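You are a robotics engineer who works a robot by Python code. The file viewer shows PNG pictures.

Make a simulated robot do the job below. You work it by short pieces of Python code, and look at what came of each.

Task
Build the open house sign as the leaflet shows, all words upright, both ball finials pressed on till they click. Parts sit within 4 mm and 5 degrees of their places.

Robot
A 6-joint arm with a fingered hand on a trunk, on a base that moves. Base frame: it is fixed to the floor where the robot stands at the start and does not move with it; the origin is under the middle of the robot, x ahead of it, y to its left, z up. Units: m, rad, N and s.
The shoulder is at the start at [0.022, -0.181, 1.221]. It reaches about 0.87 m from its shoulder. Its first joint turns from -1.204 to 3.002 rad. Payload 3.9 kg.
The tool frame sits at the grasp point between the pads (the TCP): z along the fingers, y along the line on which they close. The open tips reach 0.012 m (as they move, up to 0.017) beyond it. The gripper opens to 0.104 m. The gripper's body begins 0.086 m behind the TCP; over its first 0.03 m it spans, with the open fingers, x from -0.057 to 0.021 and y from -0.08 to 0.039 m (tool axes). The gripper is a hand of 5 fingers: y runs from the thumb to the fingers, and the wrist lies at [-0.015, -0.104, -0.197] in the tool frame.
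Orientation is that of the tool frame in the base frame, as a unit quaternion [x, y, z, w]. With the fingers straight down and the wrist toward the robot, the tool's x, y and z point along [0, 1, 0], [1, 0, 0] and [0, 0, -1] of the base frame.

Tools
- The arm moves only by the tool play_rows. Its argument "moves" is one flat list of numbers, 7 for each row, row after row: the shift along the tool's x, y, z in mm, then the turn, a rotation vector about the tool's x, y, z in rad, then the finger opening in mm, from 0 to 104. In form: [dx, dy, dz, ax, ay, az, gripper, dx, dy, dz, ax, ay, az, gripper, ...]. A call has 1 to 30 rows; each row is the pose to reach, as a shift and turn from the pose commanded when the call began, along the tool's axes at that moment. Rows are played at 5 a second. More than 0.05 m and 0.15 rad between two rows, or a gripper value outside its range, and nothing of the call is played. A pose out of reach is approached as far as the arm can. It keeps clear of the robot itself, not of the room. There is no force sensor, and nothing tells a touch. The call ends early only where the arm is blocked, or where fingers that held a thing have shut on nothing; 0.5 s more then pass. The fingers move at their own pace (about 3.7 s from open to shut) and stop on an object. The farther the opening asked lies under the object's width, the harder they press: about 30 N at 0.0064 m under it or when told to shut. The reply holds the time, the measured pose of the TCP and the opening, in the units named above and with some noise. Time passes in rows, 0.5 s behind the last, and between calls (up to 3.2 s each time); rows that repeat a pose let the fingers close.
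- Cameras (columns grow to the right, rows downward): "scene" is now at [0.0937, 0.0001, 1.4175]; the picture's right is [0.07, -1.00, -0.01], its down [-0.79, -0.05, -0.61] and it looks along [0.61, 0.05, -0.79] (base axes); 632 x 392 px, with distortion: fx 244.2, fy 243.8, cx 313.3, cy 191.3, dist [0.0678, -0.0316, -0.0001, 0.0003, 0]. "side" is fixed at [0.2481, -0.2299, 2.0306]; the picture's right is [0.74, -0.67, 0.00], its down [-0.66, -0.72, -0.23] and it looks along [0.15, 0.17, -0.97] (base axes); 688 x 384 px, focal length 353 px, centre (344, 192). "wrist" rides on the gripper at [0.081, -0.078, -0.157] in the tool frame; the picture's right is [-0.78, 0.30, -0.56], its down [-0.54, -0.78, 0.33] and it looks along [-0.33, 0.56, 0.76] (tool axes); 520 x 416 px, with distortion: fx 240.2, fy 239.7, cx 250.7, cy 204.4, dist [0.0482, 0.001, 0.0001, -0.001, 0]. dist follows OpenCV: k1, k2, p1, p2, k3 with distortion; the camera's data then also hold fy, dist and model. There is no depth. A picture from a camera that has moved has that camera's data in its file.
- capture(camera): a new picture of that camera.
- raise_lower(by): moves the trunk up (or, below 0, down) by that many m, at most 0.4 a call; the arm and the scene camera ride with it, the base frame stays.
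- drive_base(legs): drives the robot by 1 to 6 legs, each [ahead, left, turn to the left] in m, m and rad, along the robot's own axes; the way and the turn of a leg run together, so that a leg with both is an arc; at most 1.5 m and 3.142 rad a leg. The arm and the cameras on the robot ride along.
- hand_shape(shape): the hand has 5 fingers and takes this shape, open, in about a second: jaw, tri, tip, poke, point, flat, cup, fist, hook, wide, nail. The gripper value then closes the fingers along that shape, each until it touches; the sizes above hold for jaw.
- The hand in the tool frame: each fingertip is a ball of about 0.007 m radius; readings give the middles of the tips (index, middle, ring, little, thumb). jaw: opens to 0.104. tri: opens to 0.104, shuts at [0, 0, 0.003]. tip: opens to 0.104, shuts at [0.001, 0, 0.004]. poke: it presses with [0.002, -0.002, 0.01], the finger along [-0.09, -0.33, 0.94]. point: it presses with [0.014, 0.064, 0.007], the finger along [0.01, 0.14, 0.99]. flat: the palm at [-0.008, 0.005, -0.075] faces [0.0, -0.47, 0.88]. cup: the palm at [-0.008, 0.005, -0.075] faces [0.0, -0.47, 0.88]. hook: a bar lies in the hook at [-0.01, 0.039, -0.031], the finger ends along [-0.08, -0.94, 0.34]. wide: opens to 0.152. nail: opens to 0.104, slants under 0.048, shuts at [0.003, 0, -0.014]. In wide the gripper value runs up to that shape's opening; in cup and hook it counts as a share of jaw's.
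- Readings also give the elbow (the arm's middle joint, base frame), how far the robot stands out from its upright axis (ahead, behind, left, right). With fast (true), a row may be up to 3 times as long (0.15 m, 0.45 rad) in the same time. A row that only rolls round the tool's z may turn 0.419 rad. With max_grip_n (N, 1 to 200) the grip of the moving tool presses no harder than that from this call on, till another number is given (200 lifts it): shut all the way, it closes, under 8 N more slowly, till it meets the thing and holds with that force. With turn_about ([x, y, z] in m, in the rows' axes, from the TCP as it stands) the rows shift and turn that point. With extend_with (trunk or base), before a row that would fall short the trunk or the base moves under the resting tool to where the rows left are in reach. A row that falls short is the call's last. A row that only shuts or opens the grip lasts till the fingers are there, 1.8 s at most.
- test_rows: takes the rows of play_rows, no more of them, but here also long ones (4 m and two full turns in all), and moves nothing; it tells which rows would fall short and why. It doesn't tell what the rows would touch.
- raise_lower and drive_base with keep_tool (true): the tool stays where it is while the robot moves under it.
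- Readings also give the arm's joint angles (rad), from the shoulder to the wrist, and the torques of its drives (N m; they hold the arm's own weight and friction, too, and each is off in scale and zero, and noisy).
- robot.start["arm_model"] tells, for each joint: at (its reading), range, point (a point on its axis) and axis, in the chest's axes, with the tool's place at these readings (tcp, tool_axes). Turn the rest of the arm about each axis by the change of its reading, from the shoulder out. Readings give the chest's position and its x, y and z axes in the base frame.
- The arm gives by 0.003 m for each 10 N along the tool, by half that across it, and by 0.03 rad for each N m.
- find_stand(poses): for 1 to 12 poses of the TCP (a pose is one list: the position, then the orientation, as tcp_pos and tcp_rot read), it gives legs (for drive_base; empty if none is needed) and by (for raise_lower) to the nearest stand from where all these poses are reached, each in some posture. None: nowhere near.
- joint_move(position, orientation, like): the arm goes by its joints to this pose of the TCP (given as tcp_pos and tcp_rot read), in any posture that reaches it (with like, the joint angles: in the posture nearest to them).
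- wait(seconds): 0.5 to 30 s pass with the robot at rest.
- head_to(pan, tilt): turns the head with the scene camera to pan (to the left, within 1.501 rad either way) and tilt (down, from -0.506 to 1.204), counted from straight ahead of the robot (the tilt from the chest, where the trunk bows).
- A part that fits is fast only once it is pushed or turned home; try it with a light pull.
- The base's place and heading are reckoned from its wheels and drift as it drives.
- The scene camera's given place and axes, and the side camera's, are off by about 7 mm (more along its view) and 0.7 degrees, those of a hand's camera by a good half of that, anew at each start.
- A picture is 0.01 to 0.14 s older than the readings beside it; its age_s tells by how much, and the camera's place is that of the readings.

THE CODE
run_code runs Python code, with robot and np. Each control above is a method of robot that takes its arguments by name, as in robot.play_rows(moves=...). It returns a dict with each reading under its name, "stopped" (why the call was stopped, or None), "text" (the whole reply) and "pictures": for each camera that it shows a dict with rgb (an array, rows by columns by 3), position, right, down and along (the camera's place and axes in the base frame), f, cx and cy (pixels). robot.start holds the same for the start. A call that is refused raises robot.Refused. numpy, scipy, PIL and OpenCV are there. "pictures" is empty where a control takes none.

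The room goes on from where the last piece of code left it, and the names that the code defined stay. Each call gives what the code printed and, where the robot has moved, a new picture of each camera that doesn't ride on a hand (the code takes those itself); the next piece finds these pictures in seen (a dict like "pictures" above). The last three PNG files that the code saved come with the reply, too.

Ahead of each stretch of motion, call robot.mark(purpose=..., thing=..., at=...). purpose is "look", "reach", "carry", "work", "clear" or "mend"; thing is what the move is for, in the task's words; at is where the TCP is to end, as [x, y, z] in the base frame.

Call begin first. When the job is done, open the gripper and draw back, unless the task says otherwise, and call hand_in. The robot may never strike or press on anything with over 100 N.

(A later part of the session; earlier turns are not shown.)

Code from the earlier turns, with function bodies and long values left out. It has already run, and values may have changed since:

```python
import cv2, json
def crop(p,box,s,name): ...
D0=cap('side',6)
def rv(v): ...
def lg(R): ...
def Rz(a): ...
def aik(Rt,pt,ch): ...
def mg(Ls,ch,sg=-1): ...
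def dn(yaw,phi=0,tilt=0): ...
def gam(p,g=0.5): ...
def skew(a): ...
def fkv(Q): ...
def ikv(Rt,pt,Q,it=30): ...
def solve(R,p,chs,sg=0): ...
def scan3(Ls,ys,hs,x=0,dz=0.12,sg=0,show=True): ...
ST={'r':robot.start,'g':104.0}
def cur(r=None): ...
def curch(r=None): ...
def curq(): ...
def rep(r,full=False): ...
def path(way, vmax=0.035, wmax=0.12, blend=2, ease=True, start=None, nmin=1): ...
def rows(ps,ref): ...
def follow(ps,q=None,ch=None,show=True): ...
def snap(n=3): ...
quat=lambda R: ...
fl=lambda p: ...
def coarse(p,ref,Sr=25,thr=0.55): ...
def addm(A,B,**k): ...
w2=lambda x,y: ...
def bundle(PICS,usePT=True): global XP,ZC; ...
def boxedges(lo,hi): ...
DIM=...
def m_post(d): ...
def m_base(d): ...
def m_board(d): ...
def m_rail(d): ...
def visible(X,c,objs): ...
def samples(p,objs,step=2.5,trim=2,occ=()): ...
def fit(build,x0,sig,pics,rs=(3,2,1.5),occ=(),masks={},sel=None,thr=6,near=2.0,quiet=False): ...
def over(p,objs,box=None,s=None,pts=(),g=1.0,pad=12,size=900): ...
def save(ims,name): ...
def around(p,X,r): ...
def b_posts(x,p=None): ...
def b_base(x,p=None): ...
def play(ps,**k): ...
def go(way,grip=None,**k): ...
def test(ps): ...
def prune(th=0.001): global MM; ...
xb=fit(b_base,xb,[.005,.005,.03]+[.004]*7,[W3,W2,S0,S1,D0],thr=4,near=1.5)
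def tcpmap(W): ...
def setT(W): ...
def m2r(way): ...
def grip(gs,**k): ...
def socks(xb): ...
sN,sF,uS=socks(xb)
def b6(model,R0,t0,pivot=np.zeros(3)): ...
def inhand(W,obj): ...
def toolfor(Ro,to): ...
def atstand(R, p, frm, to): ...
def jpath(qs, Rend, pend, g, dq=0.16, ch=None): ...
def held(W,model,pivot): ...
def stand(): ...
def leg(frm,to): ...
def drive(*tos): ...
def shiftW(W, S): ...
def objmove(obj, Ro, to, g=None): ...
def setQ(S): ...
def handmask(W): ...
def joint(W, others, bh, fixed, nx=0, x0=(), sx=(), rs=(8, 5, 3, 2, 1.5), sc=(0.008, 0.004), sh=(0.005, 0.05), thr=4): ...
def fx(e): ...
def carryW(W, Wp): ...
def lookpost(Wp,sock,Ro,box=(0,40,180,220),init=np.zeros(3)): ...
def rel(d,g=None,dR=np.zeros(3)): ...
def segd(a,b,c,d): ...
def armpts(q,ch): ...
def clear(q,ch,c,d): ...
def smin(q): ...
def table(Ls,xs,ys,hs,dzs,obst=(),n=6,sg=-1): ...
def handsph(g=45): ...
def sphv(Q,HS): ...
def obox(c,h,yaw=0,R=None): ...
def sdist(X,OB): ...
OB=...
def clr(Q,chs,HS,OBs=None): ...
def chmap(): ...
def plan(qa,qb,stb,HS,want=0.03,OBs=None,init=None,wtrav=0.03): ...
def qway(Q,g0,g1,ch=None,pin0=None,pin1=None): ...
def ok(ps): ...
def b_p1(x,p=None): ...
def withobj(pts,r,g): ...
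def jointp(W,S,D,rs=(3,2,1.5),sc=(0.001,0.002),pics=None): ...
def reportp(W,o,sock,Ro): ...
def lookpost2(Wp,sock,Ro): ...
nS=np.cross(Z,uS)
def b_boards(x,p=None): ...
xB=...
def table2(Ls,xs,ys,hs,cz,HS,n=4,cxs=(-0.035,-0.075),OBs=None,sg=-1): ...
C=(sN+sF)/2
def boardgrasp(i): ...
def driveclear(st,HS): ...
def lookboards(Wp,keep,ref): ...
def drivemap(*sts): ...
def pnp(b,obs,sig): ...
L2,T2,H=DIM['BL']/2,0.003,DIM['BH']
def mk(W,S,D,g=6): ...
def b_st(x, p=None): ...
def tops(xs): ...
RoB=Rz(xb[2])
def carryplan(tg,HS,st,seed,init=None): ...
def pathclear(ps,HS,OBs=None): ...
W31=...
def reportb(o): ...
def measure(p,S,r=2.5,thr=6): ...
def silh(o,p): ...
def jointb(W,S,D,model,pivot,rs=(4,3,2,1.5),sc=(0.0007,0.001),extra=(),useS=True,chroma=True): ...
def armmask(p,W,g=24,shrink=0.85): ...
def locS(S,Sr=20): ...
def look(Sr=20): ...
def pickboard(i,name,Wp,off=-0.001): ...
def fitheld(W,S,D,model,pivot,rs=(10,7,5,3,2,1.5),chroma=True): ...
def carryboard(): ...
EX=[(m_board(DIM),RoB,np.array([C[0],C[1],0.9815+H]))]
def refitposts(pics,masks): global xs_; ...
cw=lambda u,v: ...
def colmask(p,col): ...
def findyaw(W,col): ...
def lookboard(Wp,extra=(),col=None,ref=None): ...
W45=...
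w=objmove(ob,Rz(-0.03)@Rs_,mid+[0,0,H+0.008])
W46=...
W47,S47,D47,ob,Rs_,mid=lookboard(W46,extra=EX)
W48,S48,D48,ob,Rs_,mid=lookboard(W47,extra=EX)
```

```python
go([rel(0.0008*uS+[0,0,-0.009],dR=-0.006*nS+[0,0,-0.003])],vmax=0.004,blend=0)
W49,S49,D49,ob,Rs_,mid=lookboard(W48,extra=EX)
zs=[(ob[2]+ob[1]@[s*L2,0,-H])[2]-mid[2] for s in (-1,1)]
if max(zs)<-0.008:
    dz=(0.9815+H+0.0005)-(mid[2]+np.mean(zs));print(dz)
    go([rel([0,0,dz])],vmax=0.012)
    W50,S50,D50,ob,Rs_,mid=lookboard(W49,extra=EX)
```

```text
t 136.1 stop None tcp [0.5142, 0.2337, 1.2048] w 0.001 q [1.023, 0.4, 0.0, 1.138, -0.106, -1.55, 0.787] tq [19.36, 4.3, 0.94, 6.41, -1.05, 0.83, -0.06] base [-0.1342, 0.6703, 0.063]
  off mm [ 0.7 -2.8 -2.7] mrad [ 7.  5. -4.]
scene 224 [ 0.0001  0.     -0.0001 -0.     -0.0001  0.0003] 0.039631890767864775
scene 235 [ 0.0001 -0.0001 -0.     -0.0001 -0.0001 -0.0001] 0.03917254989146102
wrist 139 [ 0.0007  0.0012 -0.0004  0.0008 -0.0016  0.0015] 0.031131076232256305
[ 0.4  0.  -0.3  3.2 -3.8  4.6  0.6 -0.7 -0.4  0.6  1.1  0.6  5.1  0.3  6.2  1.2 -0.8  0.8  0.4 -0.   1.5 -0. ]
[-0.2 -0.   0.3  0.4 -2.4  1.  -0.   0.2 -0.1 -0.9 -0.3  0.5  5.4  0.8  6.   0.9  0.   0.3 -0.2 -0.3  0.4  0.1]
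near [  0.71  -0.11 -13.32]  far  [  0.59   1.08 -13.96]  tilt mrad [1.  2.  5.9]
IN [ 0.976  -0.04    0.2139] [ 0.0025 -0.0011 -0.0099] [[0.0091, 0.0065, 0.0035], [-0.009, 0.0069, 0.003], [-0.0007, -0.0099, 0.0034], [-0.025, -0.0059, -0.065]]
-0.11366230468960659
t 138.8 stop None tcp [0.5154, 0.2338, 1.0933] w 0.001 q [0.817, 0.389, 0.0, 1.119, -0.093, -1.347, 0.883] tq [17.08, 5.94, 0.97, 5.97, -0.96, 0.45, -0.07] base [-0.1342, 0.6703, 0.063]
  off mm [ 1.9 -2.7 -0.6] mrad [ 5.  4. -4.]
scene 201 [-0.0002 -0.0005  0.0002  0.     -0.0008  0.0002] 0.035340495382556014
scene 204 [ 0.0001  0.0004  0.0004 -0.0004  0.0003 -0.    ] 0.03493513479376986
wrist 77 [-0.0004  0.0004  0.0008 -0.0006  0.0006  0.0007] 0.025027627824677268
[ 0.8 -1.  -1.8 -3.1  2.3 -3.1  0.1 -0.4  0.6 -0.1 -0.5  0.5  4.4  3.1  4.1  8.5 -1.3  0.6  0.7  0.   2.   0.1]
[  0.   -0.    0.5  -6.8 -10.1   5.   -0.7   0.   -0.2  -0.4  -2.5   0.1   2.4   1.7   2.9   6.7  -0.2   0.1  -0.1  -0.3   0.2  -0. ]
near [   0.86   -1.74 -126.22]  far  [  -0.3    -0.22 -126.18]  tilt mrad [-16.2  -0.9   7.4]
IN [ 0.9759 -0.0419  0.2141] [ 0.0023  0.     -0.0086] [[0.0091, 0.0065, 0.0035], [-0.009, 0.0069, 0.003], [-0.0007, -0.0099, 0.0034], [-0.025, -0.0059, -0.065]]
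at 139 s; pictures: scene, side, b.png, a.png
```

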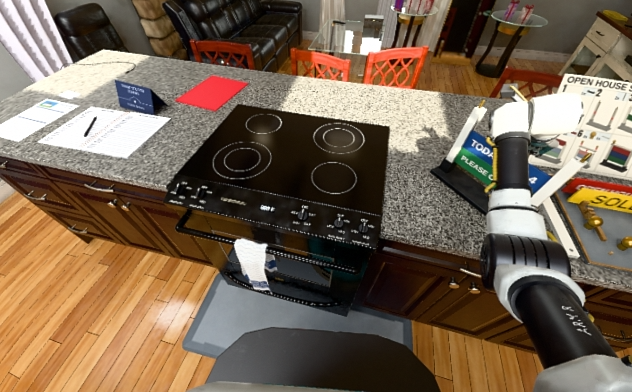

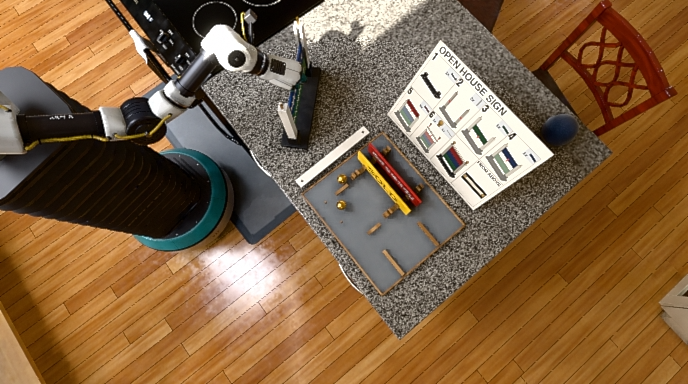

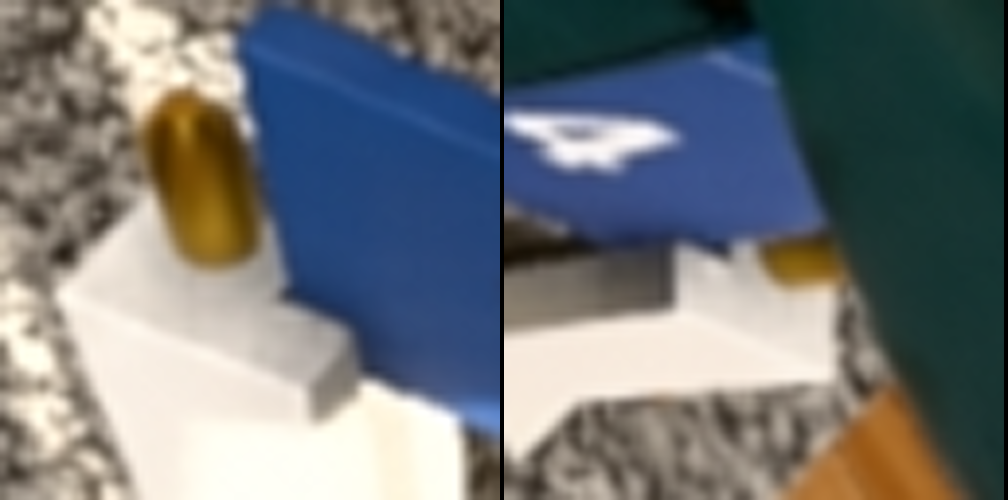

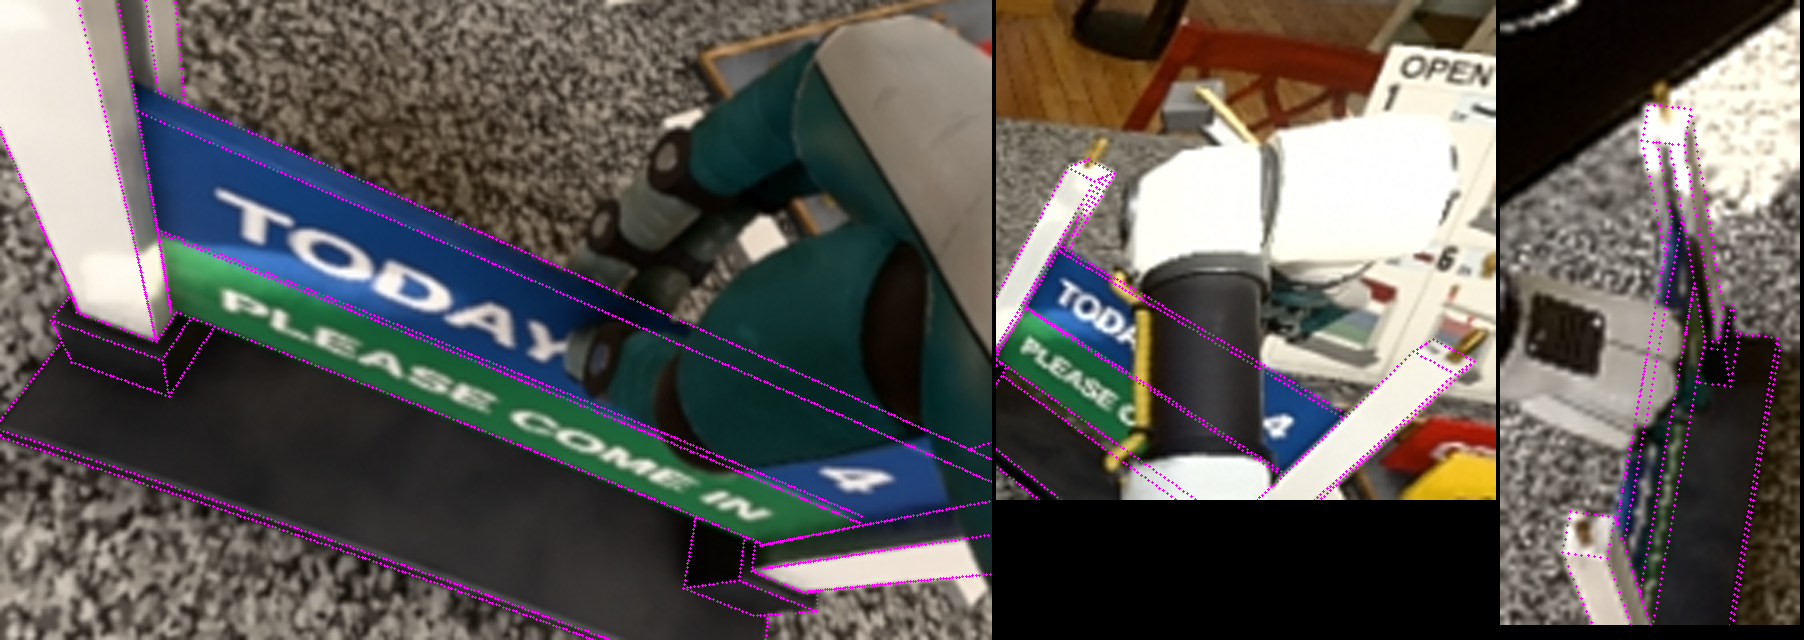

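```python
import inspect
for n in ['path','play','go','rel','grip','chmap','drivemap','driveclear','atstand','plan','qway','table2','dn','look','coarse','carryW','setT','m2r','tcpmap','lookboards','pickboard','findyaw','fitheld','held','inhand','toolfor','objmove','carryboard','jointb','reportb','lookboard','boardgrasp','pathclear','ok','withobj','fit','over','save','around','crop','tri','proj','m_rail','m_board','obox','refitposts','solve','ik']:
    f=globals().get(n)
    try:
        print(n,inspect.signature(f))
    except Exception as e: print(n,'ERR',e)
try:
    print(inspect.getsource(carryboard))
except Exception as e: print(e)
print(cur(),curq(),stand())
print(ST.keys(),EX)
```

```text
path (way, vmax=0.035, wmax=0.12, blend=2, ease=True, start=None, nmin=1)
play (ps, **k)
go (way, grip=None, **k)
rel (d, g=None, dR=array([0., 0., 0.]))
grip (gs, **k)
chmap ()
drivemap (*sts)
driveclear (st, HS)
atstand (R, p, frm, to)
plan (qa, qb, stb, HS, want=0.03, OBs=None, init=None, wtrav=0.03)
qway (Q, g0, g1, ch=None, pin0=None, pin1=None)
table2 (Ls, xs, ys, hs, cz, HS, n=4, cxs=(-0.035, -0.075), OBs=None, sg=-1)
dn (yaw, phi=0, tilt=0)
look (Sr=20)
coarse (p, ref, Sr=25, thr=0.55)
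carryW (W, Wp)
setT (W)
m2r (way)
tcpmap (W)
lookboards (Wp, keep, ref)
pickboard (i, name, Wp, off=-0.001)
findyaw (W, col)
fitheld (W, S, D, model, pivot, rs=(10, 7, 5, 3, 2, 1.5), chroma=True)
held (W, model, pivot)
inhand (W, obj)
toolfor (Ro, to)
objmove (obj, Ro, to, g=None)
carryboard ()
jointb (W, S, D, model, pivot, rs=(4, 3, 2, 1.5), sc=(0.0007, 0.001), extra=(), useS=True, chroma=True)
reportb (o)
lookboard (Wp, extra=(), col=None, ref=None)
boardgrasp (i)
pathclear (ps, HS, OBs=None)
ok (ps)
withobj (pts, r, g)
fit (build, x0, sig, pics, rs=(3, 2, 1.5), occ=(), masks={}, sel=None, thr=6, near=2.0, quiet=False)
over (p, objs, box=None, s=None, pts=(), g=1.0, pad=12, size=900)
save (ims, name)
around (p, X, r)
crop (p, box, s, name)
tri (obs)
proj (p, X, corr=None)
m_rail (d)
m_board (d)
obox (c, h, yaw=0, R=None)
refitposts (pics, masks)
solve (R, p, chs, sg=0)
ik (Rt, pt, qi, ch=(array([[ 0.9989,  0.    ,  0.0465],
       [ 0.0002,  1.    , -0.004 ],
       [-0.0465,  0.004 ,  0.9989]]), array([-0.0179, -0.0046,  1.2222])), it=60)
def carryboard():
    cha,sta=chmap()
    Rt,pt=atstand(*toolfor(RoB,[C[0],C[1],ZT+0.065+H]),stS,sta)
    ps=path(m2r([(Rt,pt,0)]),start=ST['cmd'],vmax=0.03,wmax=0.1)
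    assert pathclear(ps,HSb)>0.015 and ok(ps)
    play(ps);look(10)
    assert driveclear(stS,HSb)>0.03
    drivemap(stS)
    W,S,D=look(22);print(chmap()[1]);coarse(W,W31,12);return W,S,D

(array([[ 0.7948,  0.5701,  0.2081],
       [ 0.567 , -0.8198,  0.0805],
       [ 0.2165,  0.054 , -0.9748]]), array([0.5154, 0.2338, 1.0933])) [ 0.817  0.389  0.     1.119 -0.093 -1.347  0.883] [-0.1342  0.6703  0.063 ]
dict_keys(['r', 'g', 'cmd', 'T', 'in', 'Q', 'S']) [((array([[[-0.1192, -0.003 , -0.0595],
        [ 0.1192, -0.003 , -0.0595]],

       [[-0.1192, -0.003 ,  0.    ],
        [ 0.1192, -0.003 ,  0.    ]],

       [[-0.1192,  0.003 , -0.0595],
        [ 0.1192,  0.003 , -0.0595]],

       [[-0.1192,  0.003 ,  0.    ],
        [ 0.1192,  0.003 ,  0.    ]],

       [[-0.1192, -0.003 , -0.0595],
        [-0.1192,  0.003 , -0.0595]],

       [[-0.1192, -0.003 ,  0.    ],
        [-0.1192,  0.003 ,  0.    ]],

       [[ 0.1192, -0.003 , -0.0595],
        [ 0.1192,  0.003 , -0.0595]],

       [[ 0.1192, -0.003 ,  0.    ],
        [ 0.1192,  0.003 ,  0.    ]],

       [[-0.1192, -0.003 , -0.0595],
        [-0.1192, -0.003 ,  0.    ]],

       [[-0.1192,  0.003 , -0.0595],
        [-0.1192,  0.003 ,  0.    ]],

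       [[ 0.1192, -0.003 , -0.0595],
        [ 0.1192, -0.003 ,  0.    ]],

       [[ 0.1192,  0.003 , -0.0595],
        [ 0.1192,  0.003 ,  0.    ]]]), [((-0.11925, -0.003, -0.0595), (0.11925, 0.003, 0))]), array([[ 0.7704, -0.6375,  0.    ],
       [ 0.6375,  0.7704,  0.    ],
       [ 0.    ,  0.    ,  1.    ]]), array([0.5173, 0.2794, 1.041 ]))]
at 139 s; pictures: none, as the robot has not moved
```

```python
save([cv2.resize(W50['rgb'],None,fx=2,fy=2)],'a.png');save([cv2.resize(S50['rgb'],None,fx=2,fy=2)],'b.png');save([cv2.resize(D50['rgb'],None,fx=2,fy=2)],'c.png')
```

```text
at 139 s; pictures: a.png, b.png, c.png
```

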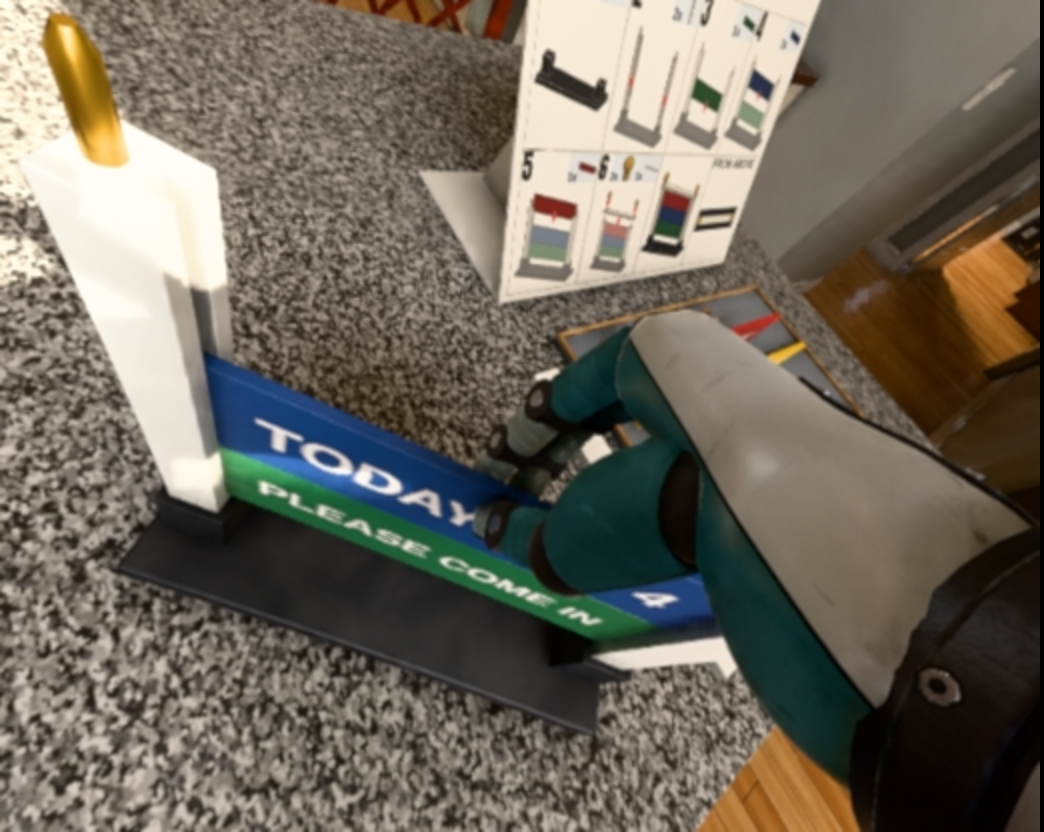

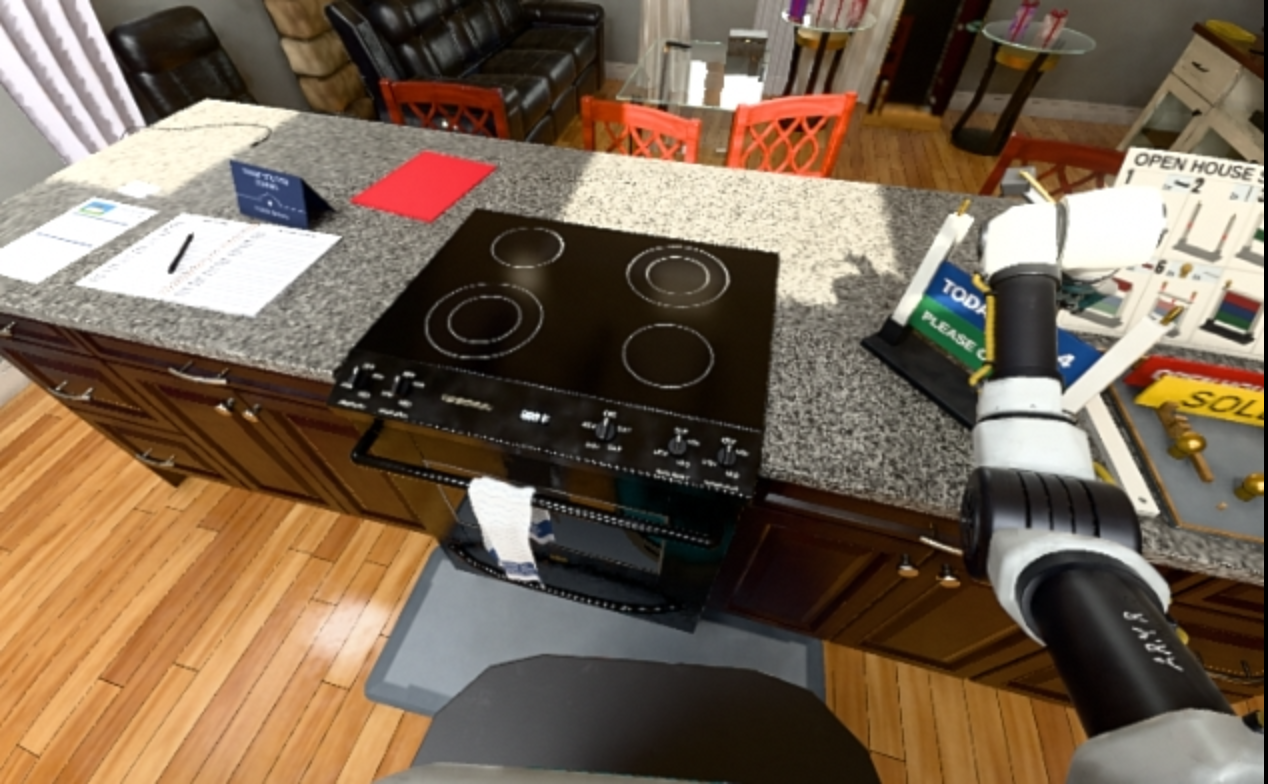

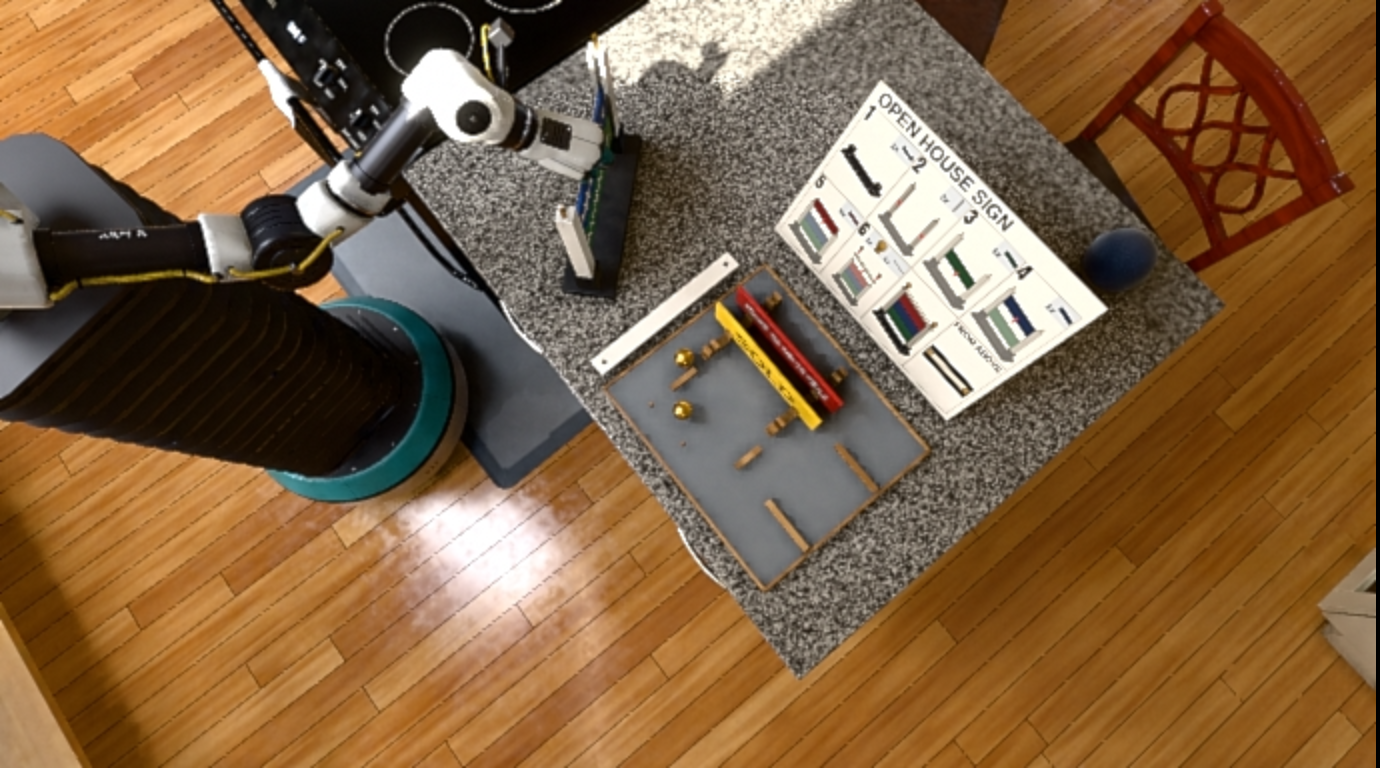

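```python
import linecache
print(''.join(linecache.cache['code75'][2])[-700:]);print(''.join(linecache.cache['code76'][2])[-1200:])
OB['sign']=obox([C[0],C[1],1.041],[.12,.003,.06],xb[2])
EX.append((m_board(DIM),RoB,np.array([C[0],C[1],0.9815+2*H])))
Rg,pgb=boardgrasp(2);stB3=(-0.05,0.25,0.155)
cha,sta=chmap();setT(W50);R,t=tcpmap(W50)
Rt,pt=atstand(Rg,pgb,stB3,sta);print(pt,t)
Rt=R@rv(0.5*lg(R.T@Rt));pt=np.array([(t[0]+pt[0])/2,(t[1]+pt[1])/2,1.245])
g_=ST['g'];ST['g']=20
ps=[rel([0,0,0],20)]+path(m2r([(R,t+[0,0,0.08],20),(Rt,pt,20)]),start=ST['cmd'],vmax=0.028,blend=3);ST['g']=g_
c=pathclear(ps[3:],handsph(20))
if ok(ps) and c>0.01:
    robot.mark(purpose='clear',thing='blue board TODAY 1 TO 4',at=fl(ps[-1][1]))
    play(ps);W51,S51,D51=look(10);carryW(W51,W50);coarse(W51,W31,10)
    if driveclear(stB3,handsph(20))>0.03:
        robot.mark(purpose='reach',thing='red board OPEN HOUSE',at=fl(pgb))
        drivemap(stB3);W52,S52,D52=look(22);coarse(W52,D0,12);print(chmap()[1]);crop(W51,(0,0,520,416),2,'a.png');crop(W52,(0,0,520,416),2,'b.png')
```

```text
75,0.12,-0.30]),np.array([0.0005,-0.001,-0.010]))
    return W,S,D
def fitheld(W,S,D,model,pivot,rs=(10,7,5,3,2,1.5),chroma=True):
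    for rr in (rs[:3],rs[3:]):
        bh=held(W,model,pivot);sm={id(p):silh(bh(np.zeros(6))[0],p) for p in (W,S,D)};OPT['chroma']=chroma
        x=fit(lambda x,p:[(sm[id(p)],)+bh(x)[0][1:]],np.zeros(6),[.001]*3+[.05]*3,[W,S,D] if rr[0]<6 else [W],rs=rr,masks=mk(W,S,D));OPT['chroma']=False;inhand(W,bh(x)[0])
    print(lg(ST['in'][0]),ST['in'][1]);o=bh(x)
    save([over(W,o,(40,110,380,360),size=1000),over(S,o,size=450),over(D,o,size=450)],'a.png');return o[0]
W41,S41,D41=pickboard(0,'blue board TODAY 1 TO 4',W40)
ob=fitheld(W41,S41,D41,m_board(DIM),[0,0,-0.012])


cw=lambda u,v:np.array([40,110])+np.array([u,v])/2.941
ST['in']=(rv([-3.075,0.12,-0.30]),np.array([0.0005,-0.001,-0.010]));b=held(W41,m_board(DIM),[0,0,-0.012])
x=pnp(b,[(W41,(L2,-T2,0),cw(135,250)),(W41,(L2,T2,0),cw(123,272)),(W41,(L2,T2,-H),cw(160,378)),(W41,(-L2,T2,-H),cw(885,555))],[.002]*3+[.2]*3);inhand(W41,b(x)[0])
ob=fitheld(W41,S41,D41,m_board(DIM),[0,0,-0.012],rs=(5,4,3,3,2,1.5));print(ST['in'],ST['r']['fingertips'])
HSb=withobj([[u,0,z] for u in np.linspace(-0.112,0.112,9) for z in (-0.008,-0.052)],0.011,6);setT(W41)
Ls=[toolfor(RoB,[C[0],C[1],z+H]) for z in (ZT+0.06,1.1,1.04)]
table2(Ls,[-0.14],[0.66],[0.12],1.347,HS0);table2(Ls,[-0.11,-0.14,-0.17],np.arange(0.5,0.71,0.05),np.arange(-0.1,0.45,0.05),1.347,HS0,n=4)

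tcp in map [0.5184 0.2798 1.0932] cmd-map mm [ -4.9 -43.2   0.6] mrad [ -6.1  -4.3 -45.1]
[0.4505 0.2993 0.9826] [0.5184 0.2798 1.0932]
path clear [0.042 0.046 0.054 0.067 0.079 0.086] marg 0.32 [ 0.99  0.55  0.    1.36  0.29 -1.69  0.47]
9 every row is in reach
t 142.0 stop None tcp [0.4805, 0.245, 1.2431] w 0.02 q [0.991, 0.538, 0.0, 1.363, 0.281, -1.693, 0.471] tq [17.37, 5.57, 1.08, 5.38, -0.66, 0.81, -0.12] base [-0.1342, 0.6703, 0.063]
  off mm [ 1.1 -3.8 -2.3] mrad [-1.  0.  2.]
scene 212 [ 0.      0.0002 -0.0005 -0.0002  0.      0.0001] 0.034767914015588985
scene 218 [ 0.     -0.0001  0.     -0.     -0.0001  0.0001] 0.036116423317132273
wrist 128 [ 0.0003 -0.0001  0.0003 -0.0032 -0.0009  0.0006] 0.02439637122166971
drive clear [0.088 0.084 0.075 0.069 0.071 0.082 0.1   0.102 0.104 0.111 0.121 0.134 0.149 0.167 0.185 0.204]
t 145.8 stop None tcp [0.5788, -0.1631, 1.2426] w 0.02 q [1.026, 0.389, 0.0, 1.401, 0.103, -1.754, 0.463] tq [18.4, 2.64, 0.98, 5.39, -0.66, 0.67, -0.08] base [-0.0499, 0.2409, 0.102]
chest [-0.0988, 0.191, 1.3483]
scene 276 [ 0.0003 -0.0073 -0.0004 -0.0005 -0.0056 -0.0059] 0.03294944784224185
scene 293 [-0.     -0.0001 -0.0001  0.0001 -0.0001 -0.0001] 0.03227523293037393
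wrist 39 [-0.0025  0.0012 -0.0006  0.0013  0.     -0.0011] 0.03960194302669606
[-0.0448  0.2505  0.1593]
at 146 s; pictures: scene, side, a.png, b.png
```

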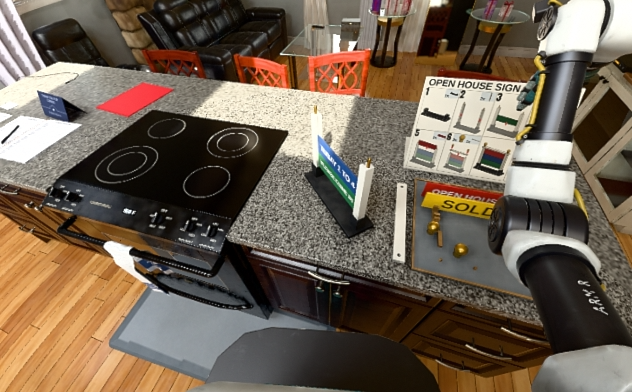

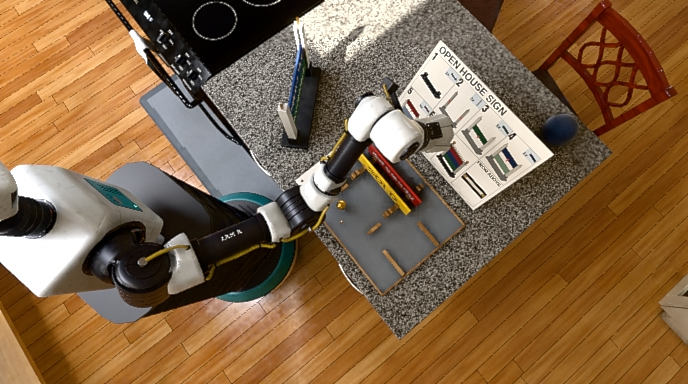

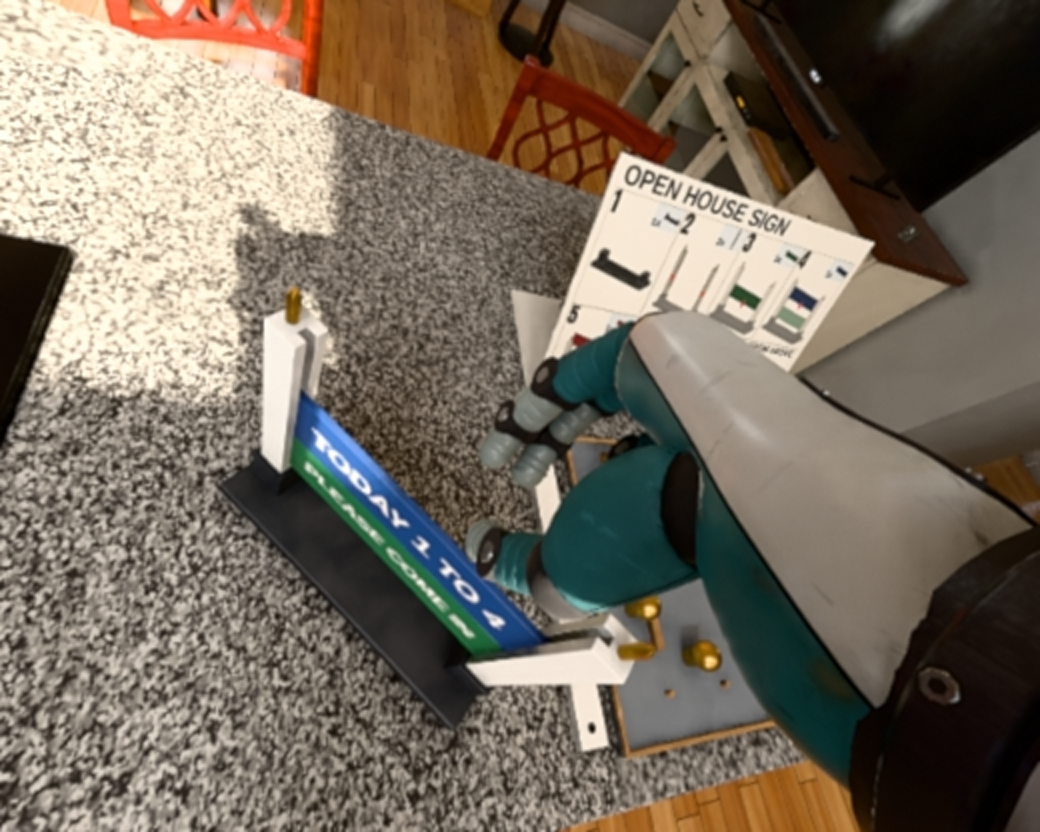

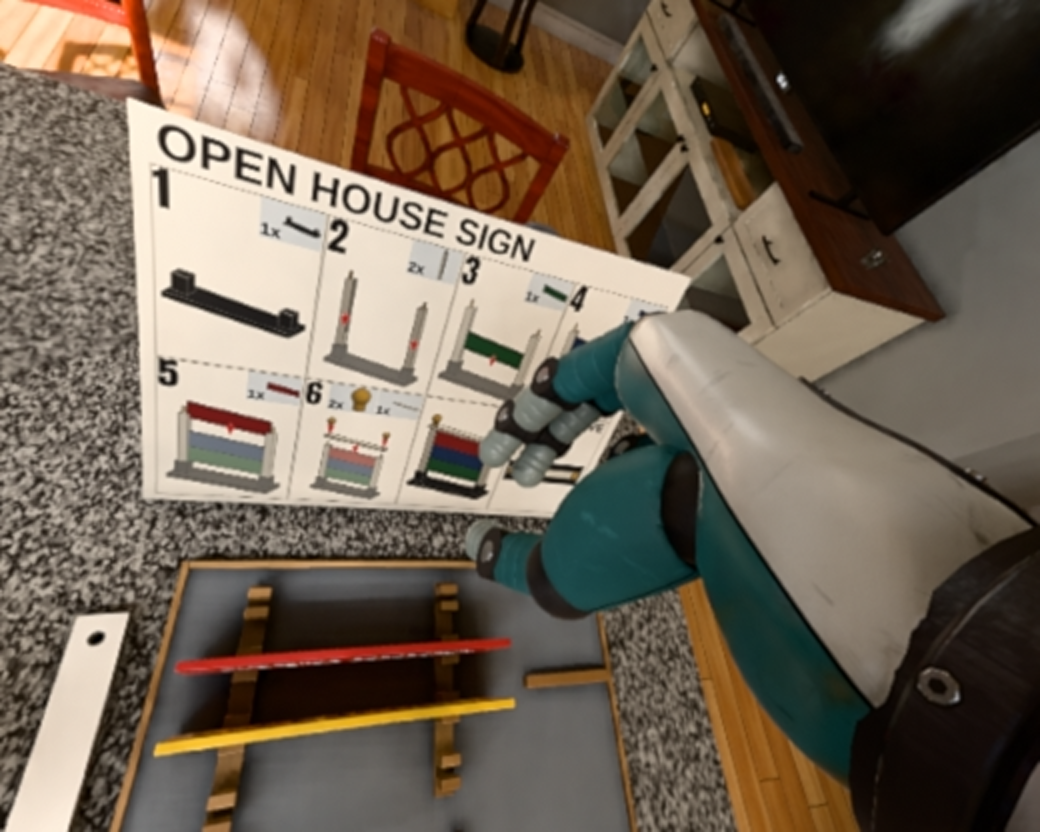

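```python
setT(W52)
ps=path(m2r([(Rg,pgb+[0,0,0.07],18),(Rg,pgb+[0.0,0,0.032],18)]),start=ST['cmd'],vmax=0.03)
ps=[(R,p,20) for R,p,g in ps]
pathclear(ps,handsph(20))
if ok(ps+m2r([(Rg,pgb,20)])):
    play(ps);W53,S53,D53=lookboards(W52,(1,2),D0);print(tcpmap(W53)[1]-pgb)
print([o[2] for o in b_boards(xB)])
```

```text
tcp in map [ 0.6042 -0.1158  1.2427] cmd-map mm [-25.4 -47.3  -0.1] mrad [ -1.4  -2.1 -55.9]
path clear [0.181 0.172 0.165 0.15  0.123 0.096 0.07  0.043 0.021 0.009] marg 0.28 [ 0.5   0.54  0.    1.47  0.54 -1.33  0.23]
11 every row is in reach
t 148.3 stop None tcp [0.5399, -0.1543, 1.018] w 0.02 q [0.504, 0.538, 0.0, 1.489, 0.532, -1.349, 0.241] tq [14.67, 8.01, 0.84, 5.88, -0.74, 0.74, -0.11] base [-0.0498, 0.2409, 0.102]
  off mm [-2.1 -1.3  3.6] mrad [-2.  4. -4.]
scene 308 [-0.0001  0.0003 -0.0001  0.0001 -0.0001  0.0002] 0.034332949207012575
scene 326 [-0.     -0.0001  0.0001 -0.     -0.0002  0.    ] 0.034702557695084124
wrist 36 [ 0.0005  0.0003  0.0001 -0.0027  0.002   0.0009] 0.06956030992894568
wrist 564 res 0.12; sd [0.05 0.22 0.17 1.51 0.63 0.39]
[-0.     -0.0007 -0.0005  0.0005 -0.0037 -0.0003]
tcp in map [ 0.5655 -0.1101  1.0172] cmd-map mm [-23.5 -42.9  -2.7] mrad [  3.4  -0.1 -50.7]
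[[0.0088, 0.0175, 0.0037], [-0.0083, 0.0181, 0.0036], [-0.0249, -0.0064, -0.0564], [-0.0364, -0.0083, -0.0623], [-0.0004, -0.0179, 0.0028]]
[-0.0009 -0.0027  0.0346]
[array([ 0.4808, -0.1014,  0.9926]), array([ 0.5236, -0.1044,  0.9926]), array([ 0.5664, -0.1074,  0.9926]), array([ 0.6093, -0.1105,  0.9926])]
at 148 s; pictures: scene, side, a.png
```

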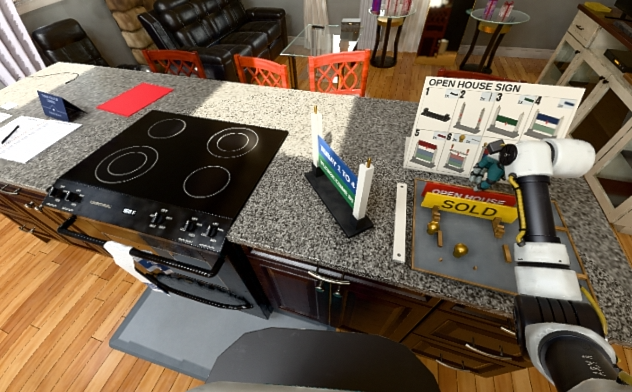

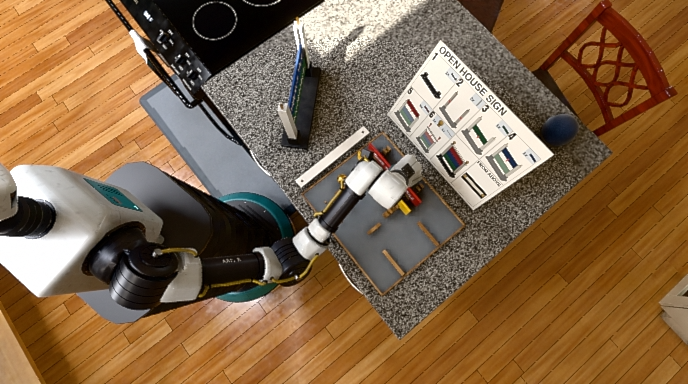

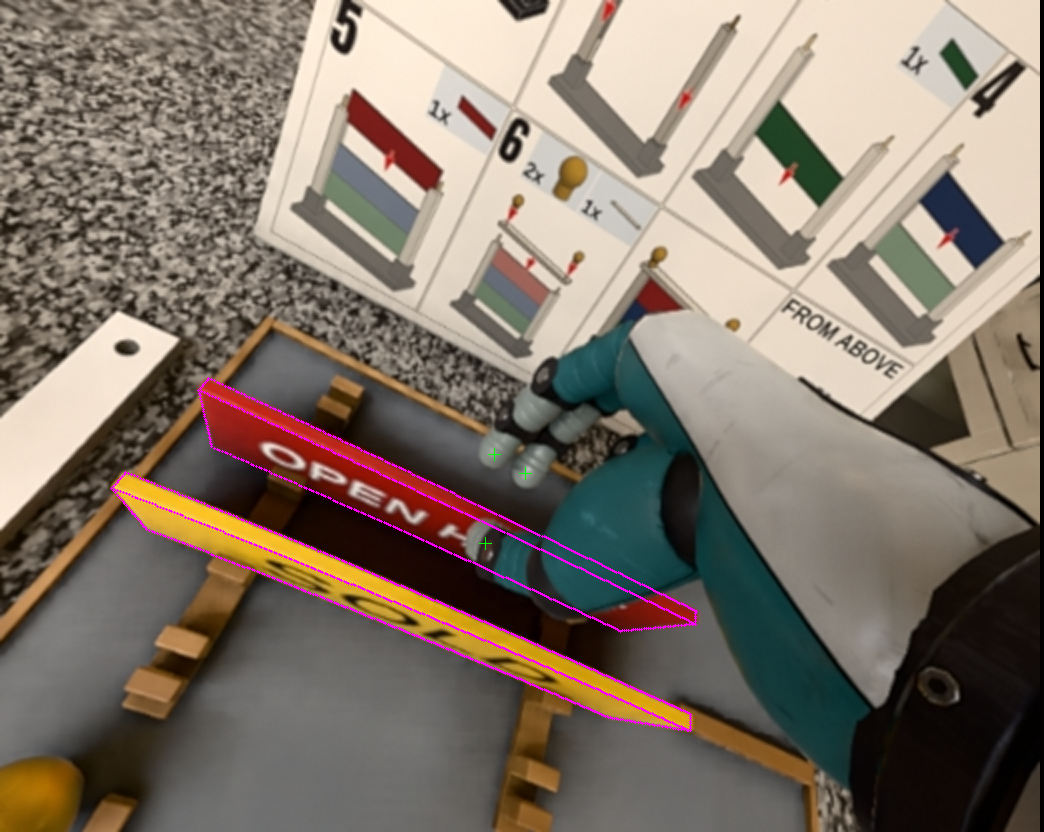

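```python
def pickboard(i,name,Wp,off=-0.001):
    e0=cur()[1]-ST['cmd'][1]
    go(m2r([(Rg,pgb+[off,0,0.02],ST['g']),(Rg,pgb+[off,0,0],ST['g'])]),vmax=0.011)
    assert np.linalg.norm(cur()[1]-ST['cmd'][1]-e0)<0.003
    grip([0],max_grip_n=12)
    robot.mark(purpose='carry',thing=name,at=[float(C[0]),float(C[1])-0.04,1.15])
    go([rel([-off*0.5,0,0.085])],vmax=0.014)
    W,S,D=look(10);carryW(W,Wp);coarse(W,D0,10)
    ST['in']=(rv([-3.075,0.12,-0.30]),np.array([0.0005,-0.001,-0.010]))
    return W,S,D
W54,S54,D54=pickboard(2,'red board OPEN HOUSE',W53,off=0.0005)
findyaw(W54,'red')
ob=fitheld(W54,S54,D54,m_board(DIM),[0,0,-0.012],rs=(6,5,4,3,2,1.5));print(ST['in'],ST['r']['fingertips'])
```

```text
t 150.5 stop None tcp [0.5419, -0.1471, 0.982] w 0.02 q [0.469, 0.499, 0.0, 1.436, 0.503, -1.265, 0.215] tq [14.96, 7.18, 0.97, 6.48, -0.83, 0.73, -0.07] base [-0.0498, 0.241, 0.102]
  off mm [-1.6  3.2  2.1] mrad [-7.  2. -8.]
Traceback (most recent call last):
  File "code95", line 11, in <module>
    W54,S54,D54=pickboard(2,'red board OPEN HOUSE',W53,off=0.0005)
                ~~~~~~~~~^^^^^^^^^^^^^^^^^^^^^^^^^^^^^^^^^^^^^^^^^
  File "code95", line 4, in pickboard
    assert np.linalg.norm(cur()[1]-ST['cmd'][1]-e0)<0.003
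           ^^^^^^^^^^^^^^^^^^^^^^^^^^^^^^^^^^^^^^^^^^^^^^
AssertionError
at 151 s; pictures: scene, side
```

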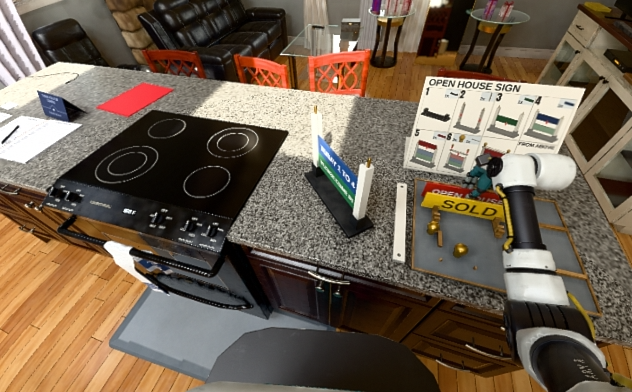

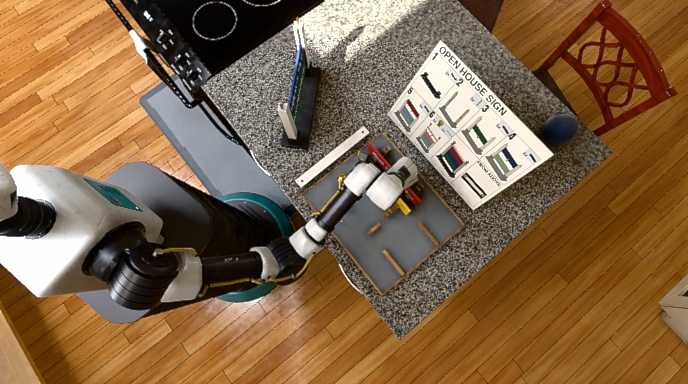

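```python
W54,S54,D54=lookboards(W53,(1,2),D0);print(tcpmap(W54)[1]-pgb)
```

```text
scene 304 [-0.      0.0001 -0.0001  0.0001 -0.0001  0.0003] 0.0343961267366808
scene 323 [-0.     -0.0001  0.0001 -0.     -0.0001  0.    ] 0.034580041270643846
wrist 20 [-0.0011  0.0019  0.0017 -0.0029 -0.0014 -0.0032] 0.05782776526006388
wrist 598 res 0.12; sd [0.04 0.13 0.13 1.33 0.55 0.36]
[ 0.0005 -0.0006 -0.0013  0.0017 -0.0034  0.001 ]
tcp in map [ 0.5661 -0.103   0.9809] cmd-map mm [-22.5 -47.3  -1. ] mrad [  8.    2.1 -48.1]
[[0.0088, 0.0175, 0.0037], [-0.0083, 0.0181, 0.0036], [-0.0249, -0.0064, -0.0564], [-0.0364, -0.0083, -0.0623], [-0.0004, -0.0179, 0.0028]]
[-0.0004  0.0044 -0.0018]
at 151 s; pictures: a.png
```

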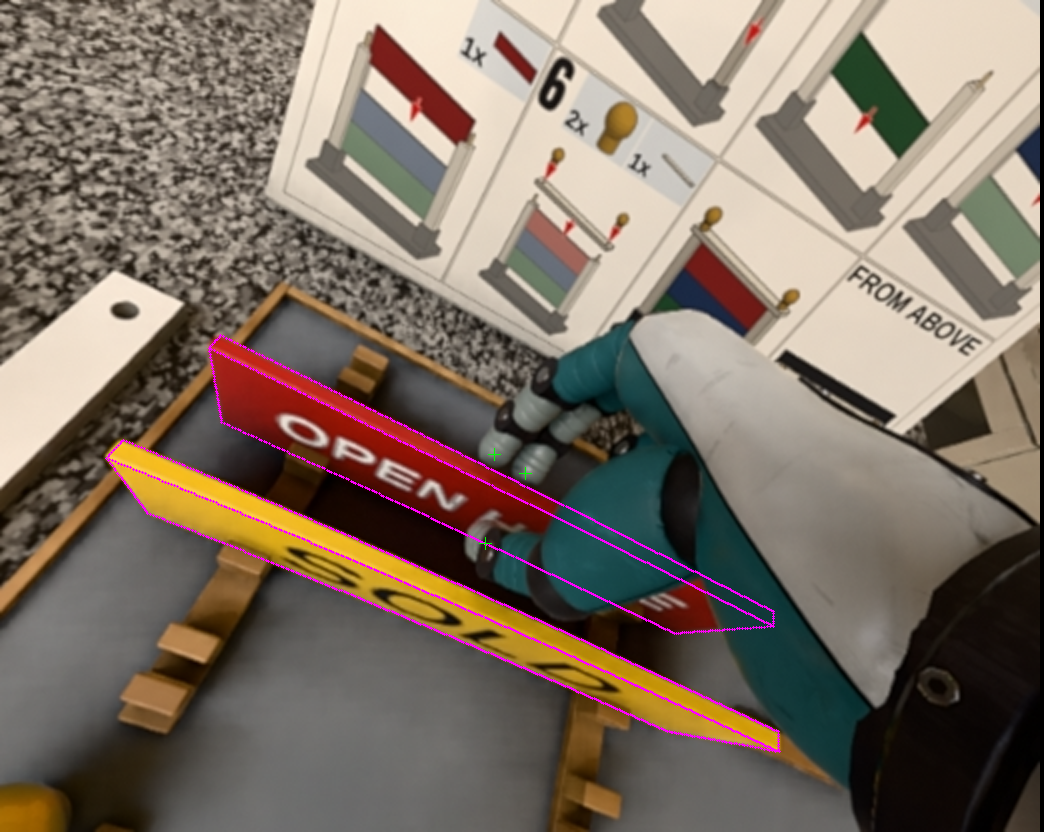

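```python
grip([0],max_grip_n=12)
robot.mark(purpose='carry',thing='red board OPEN HOUSE',at=[float(C[0]),float(C[1])-0.044,1.15])
go([rel([0,0,0.085])],vmax=0.014)
W55,S55,D55=look(10);carryW(W55,W54);coarse(W55,D0,10)
findyaw(W55,'red');ST['in']=(ST['in'][0],np.array([-0.002,-0.001,-0.012]))
ob=fitheld(W55,S55,D55,m_board(DIM),[0,0,-0.012],rs=(6,5,4,3,2,1.5));print(ST['in'],ST['r']['fingertips'])
```

```text
t 152.3 stop None tcp [0.5422, -0.1476, 0.982] w 0.0001 q [0.469, 0.499, 0.0, 1.436, 0.503, -1.265, 0.218] tq [14.45, 6.58, 1.01, 6.69, -0.68, 0.58, -0.08] base [-0.0498, 0.2409, 0.102]
  off mm [-1.3  2.7  2.1] mrad [ -5.  -1. -10.]
[[0.0103, 0.0061, 0.0051], [-0.0075, 0.0065, 0.0028], [-0.0248, -0.0062, -0.061], [-0.0367, -0.008, -0.0672], [-0.0006, -0.0102, 0.0031]]
t 155.0 stop None tcp [0.5411, -0.1477, 1.0656] w 0.0001 q [0.571, 0.552, 0.0, 1.55, 0.555, -1.47, 0.269] tq [16.12, 7.83, 0.98, 5.82, -0.63, 0.76, -0.1] base [-0.0498, 0.241, 0.102]
  off mm [-2.4  2.6  0.7] mrad [7. 0. 0.]
scene 318 [-0.     -0.0001  0.      0.     -0.0004  0.0002] 0.03161289056673411
scene 317 [ 0. -0.  0. -0. -0. -0.] 0.03240949351132372
wrist 75 [ 0.002  -0.0006  0.0015 -0.0025  0.0001 -0.0001] 0.0561830970733439
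yaw in hand 0.09 iou 0.73
wrist 121 res 0.11; sd [0.23 0.42 0.56 5.43 2.51 1.72]
wrist 119 res 0.13; scene 69 res 0.13; side 27 res 0.13; sd [0.13 0.25 0.28 3.56 1.68 1.27]
[-3.0982  0.1913 -0.2953] [-0.0019 -0.0004 -0.0111]
(array([[ 0.9745, -0.1197,  0.1896],
       [-0.1241, -0.9922,  0.0117],
       [ 0.1867, -0.0349, -0.9818]]), array([-0.0019, -0.0004, -0.0111])) [[0.0095, 0.0045, 0.005], [-0.0092, 0.0065, 0.0044], [-0.025, -0.005, -0.0649], [-0.0365, -0.0052, -0.0707], [-0.0006, -0.0102, 0.0031]]
at 155 s; pictures: scene, side, a.png
```

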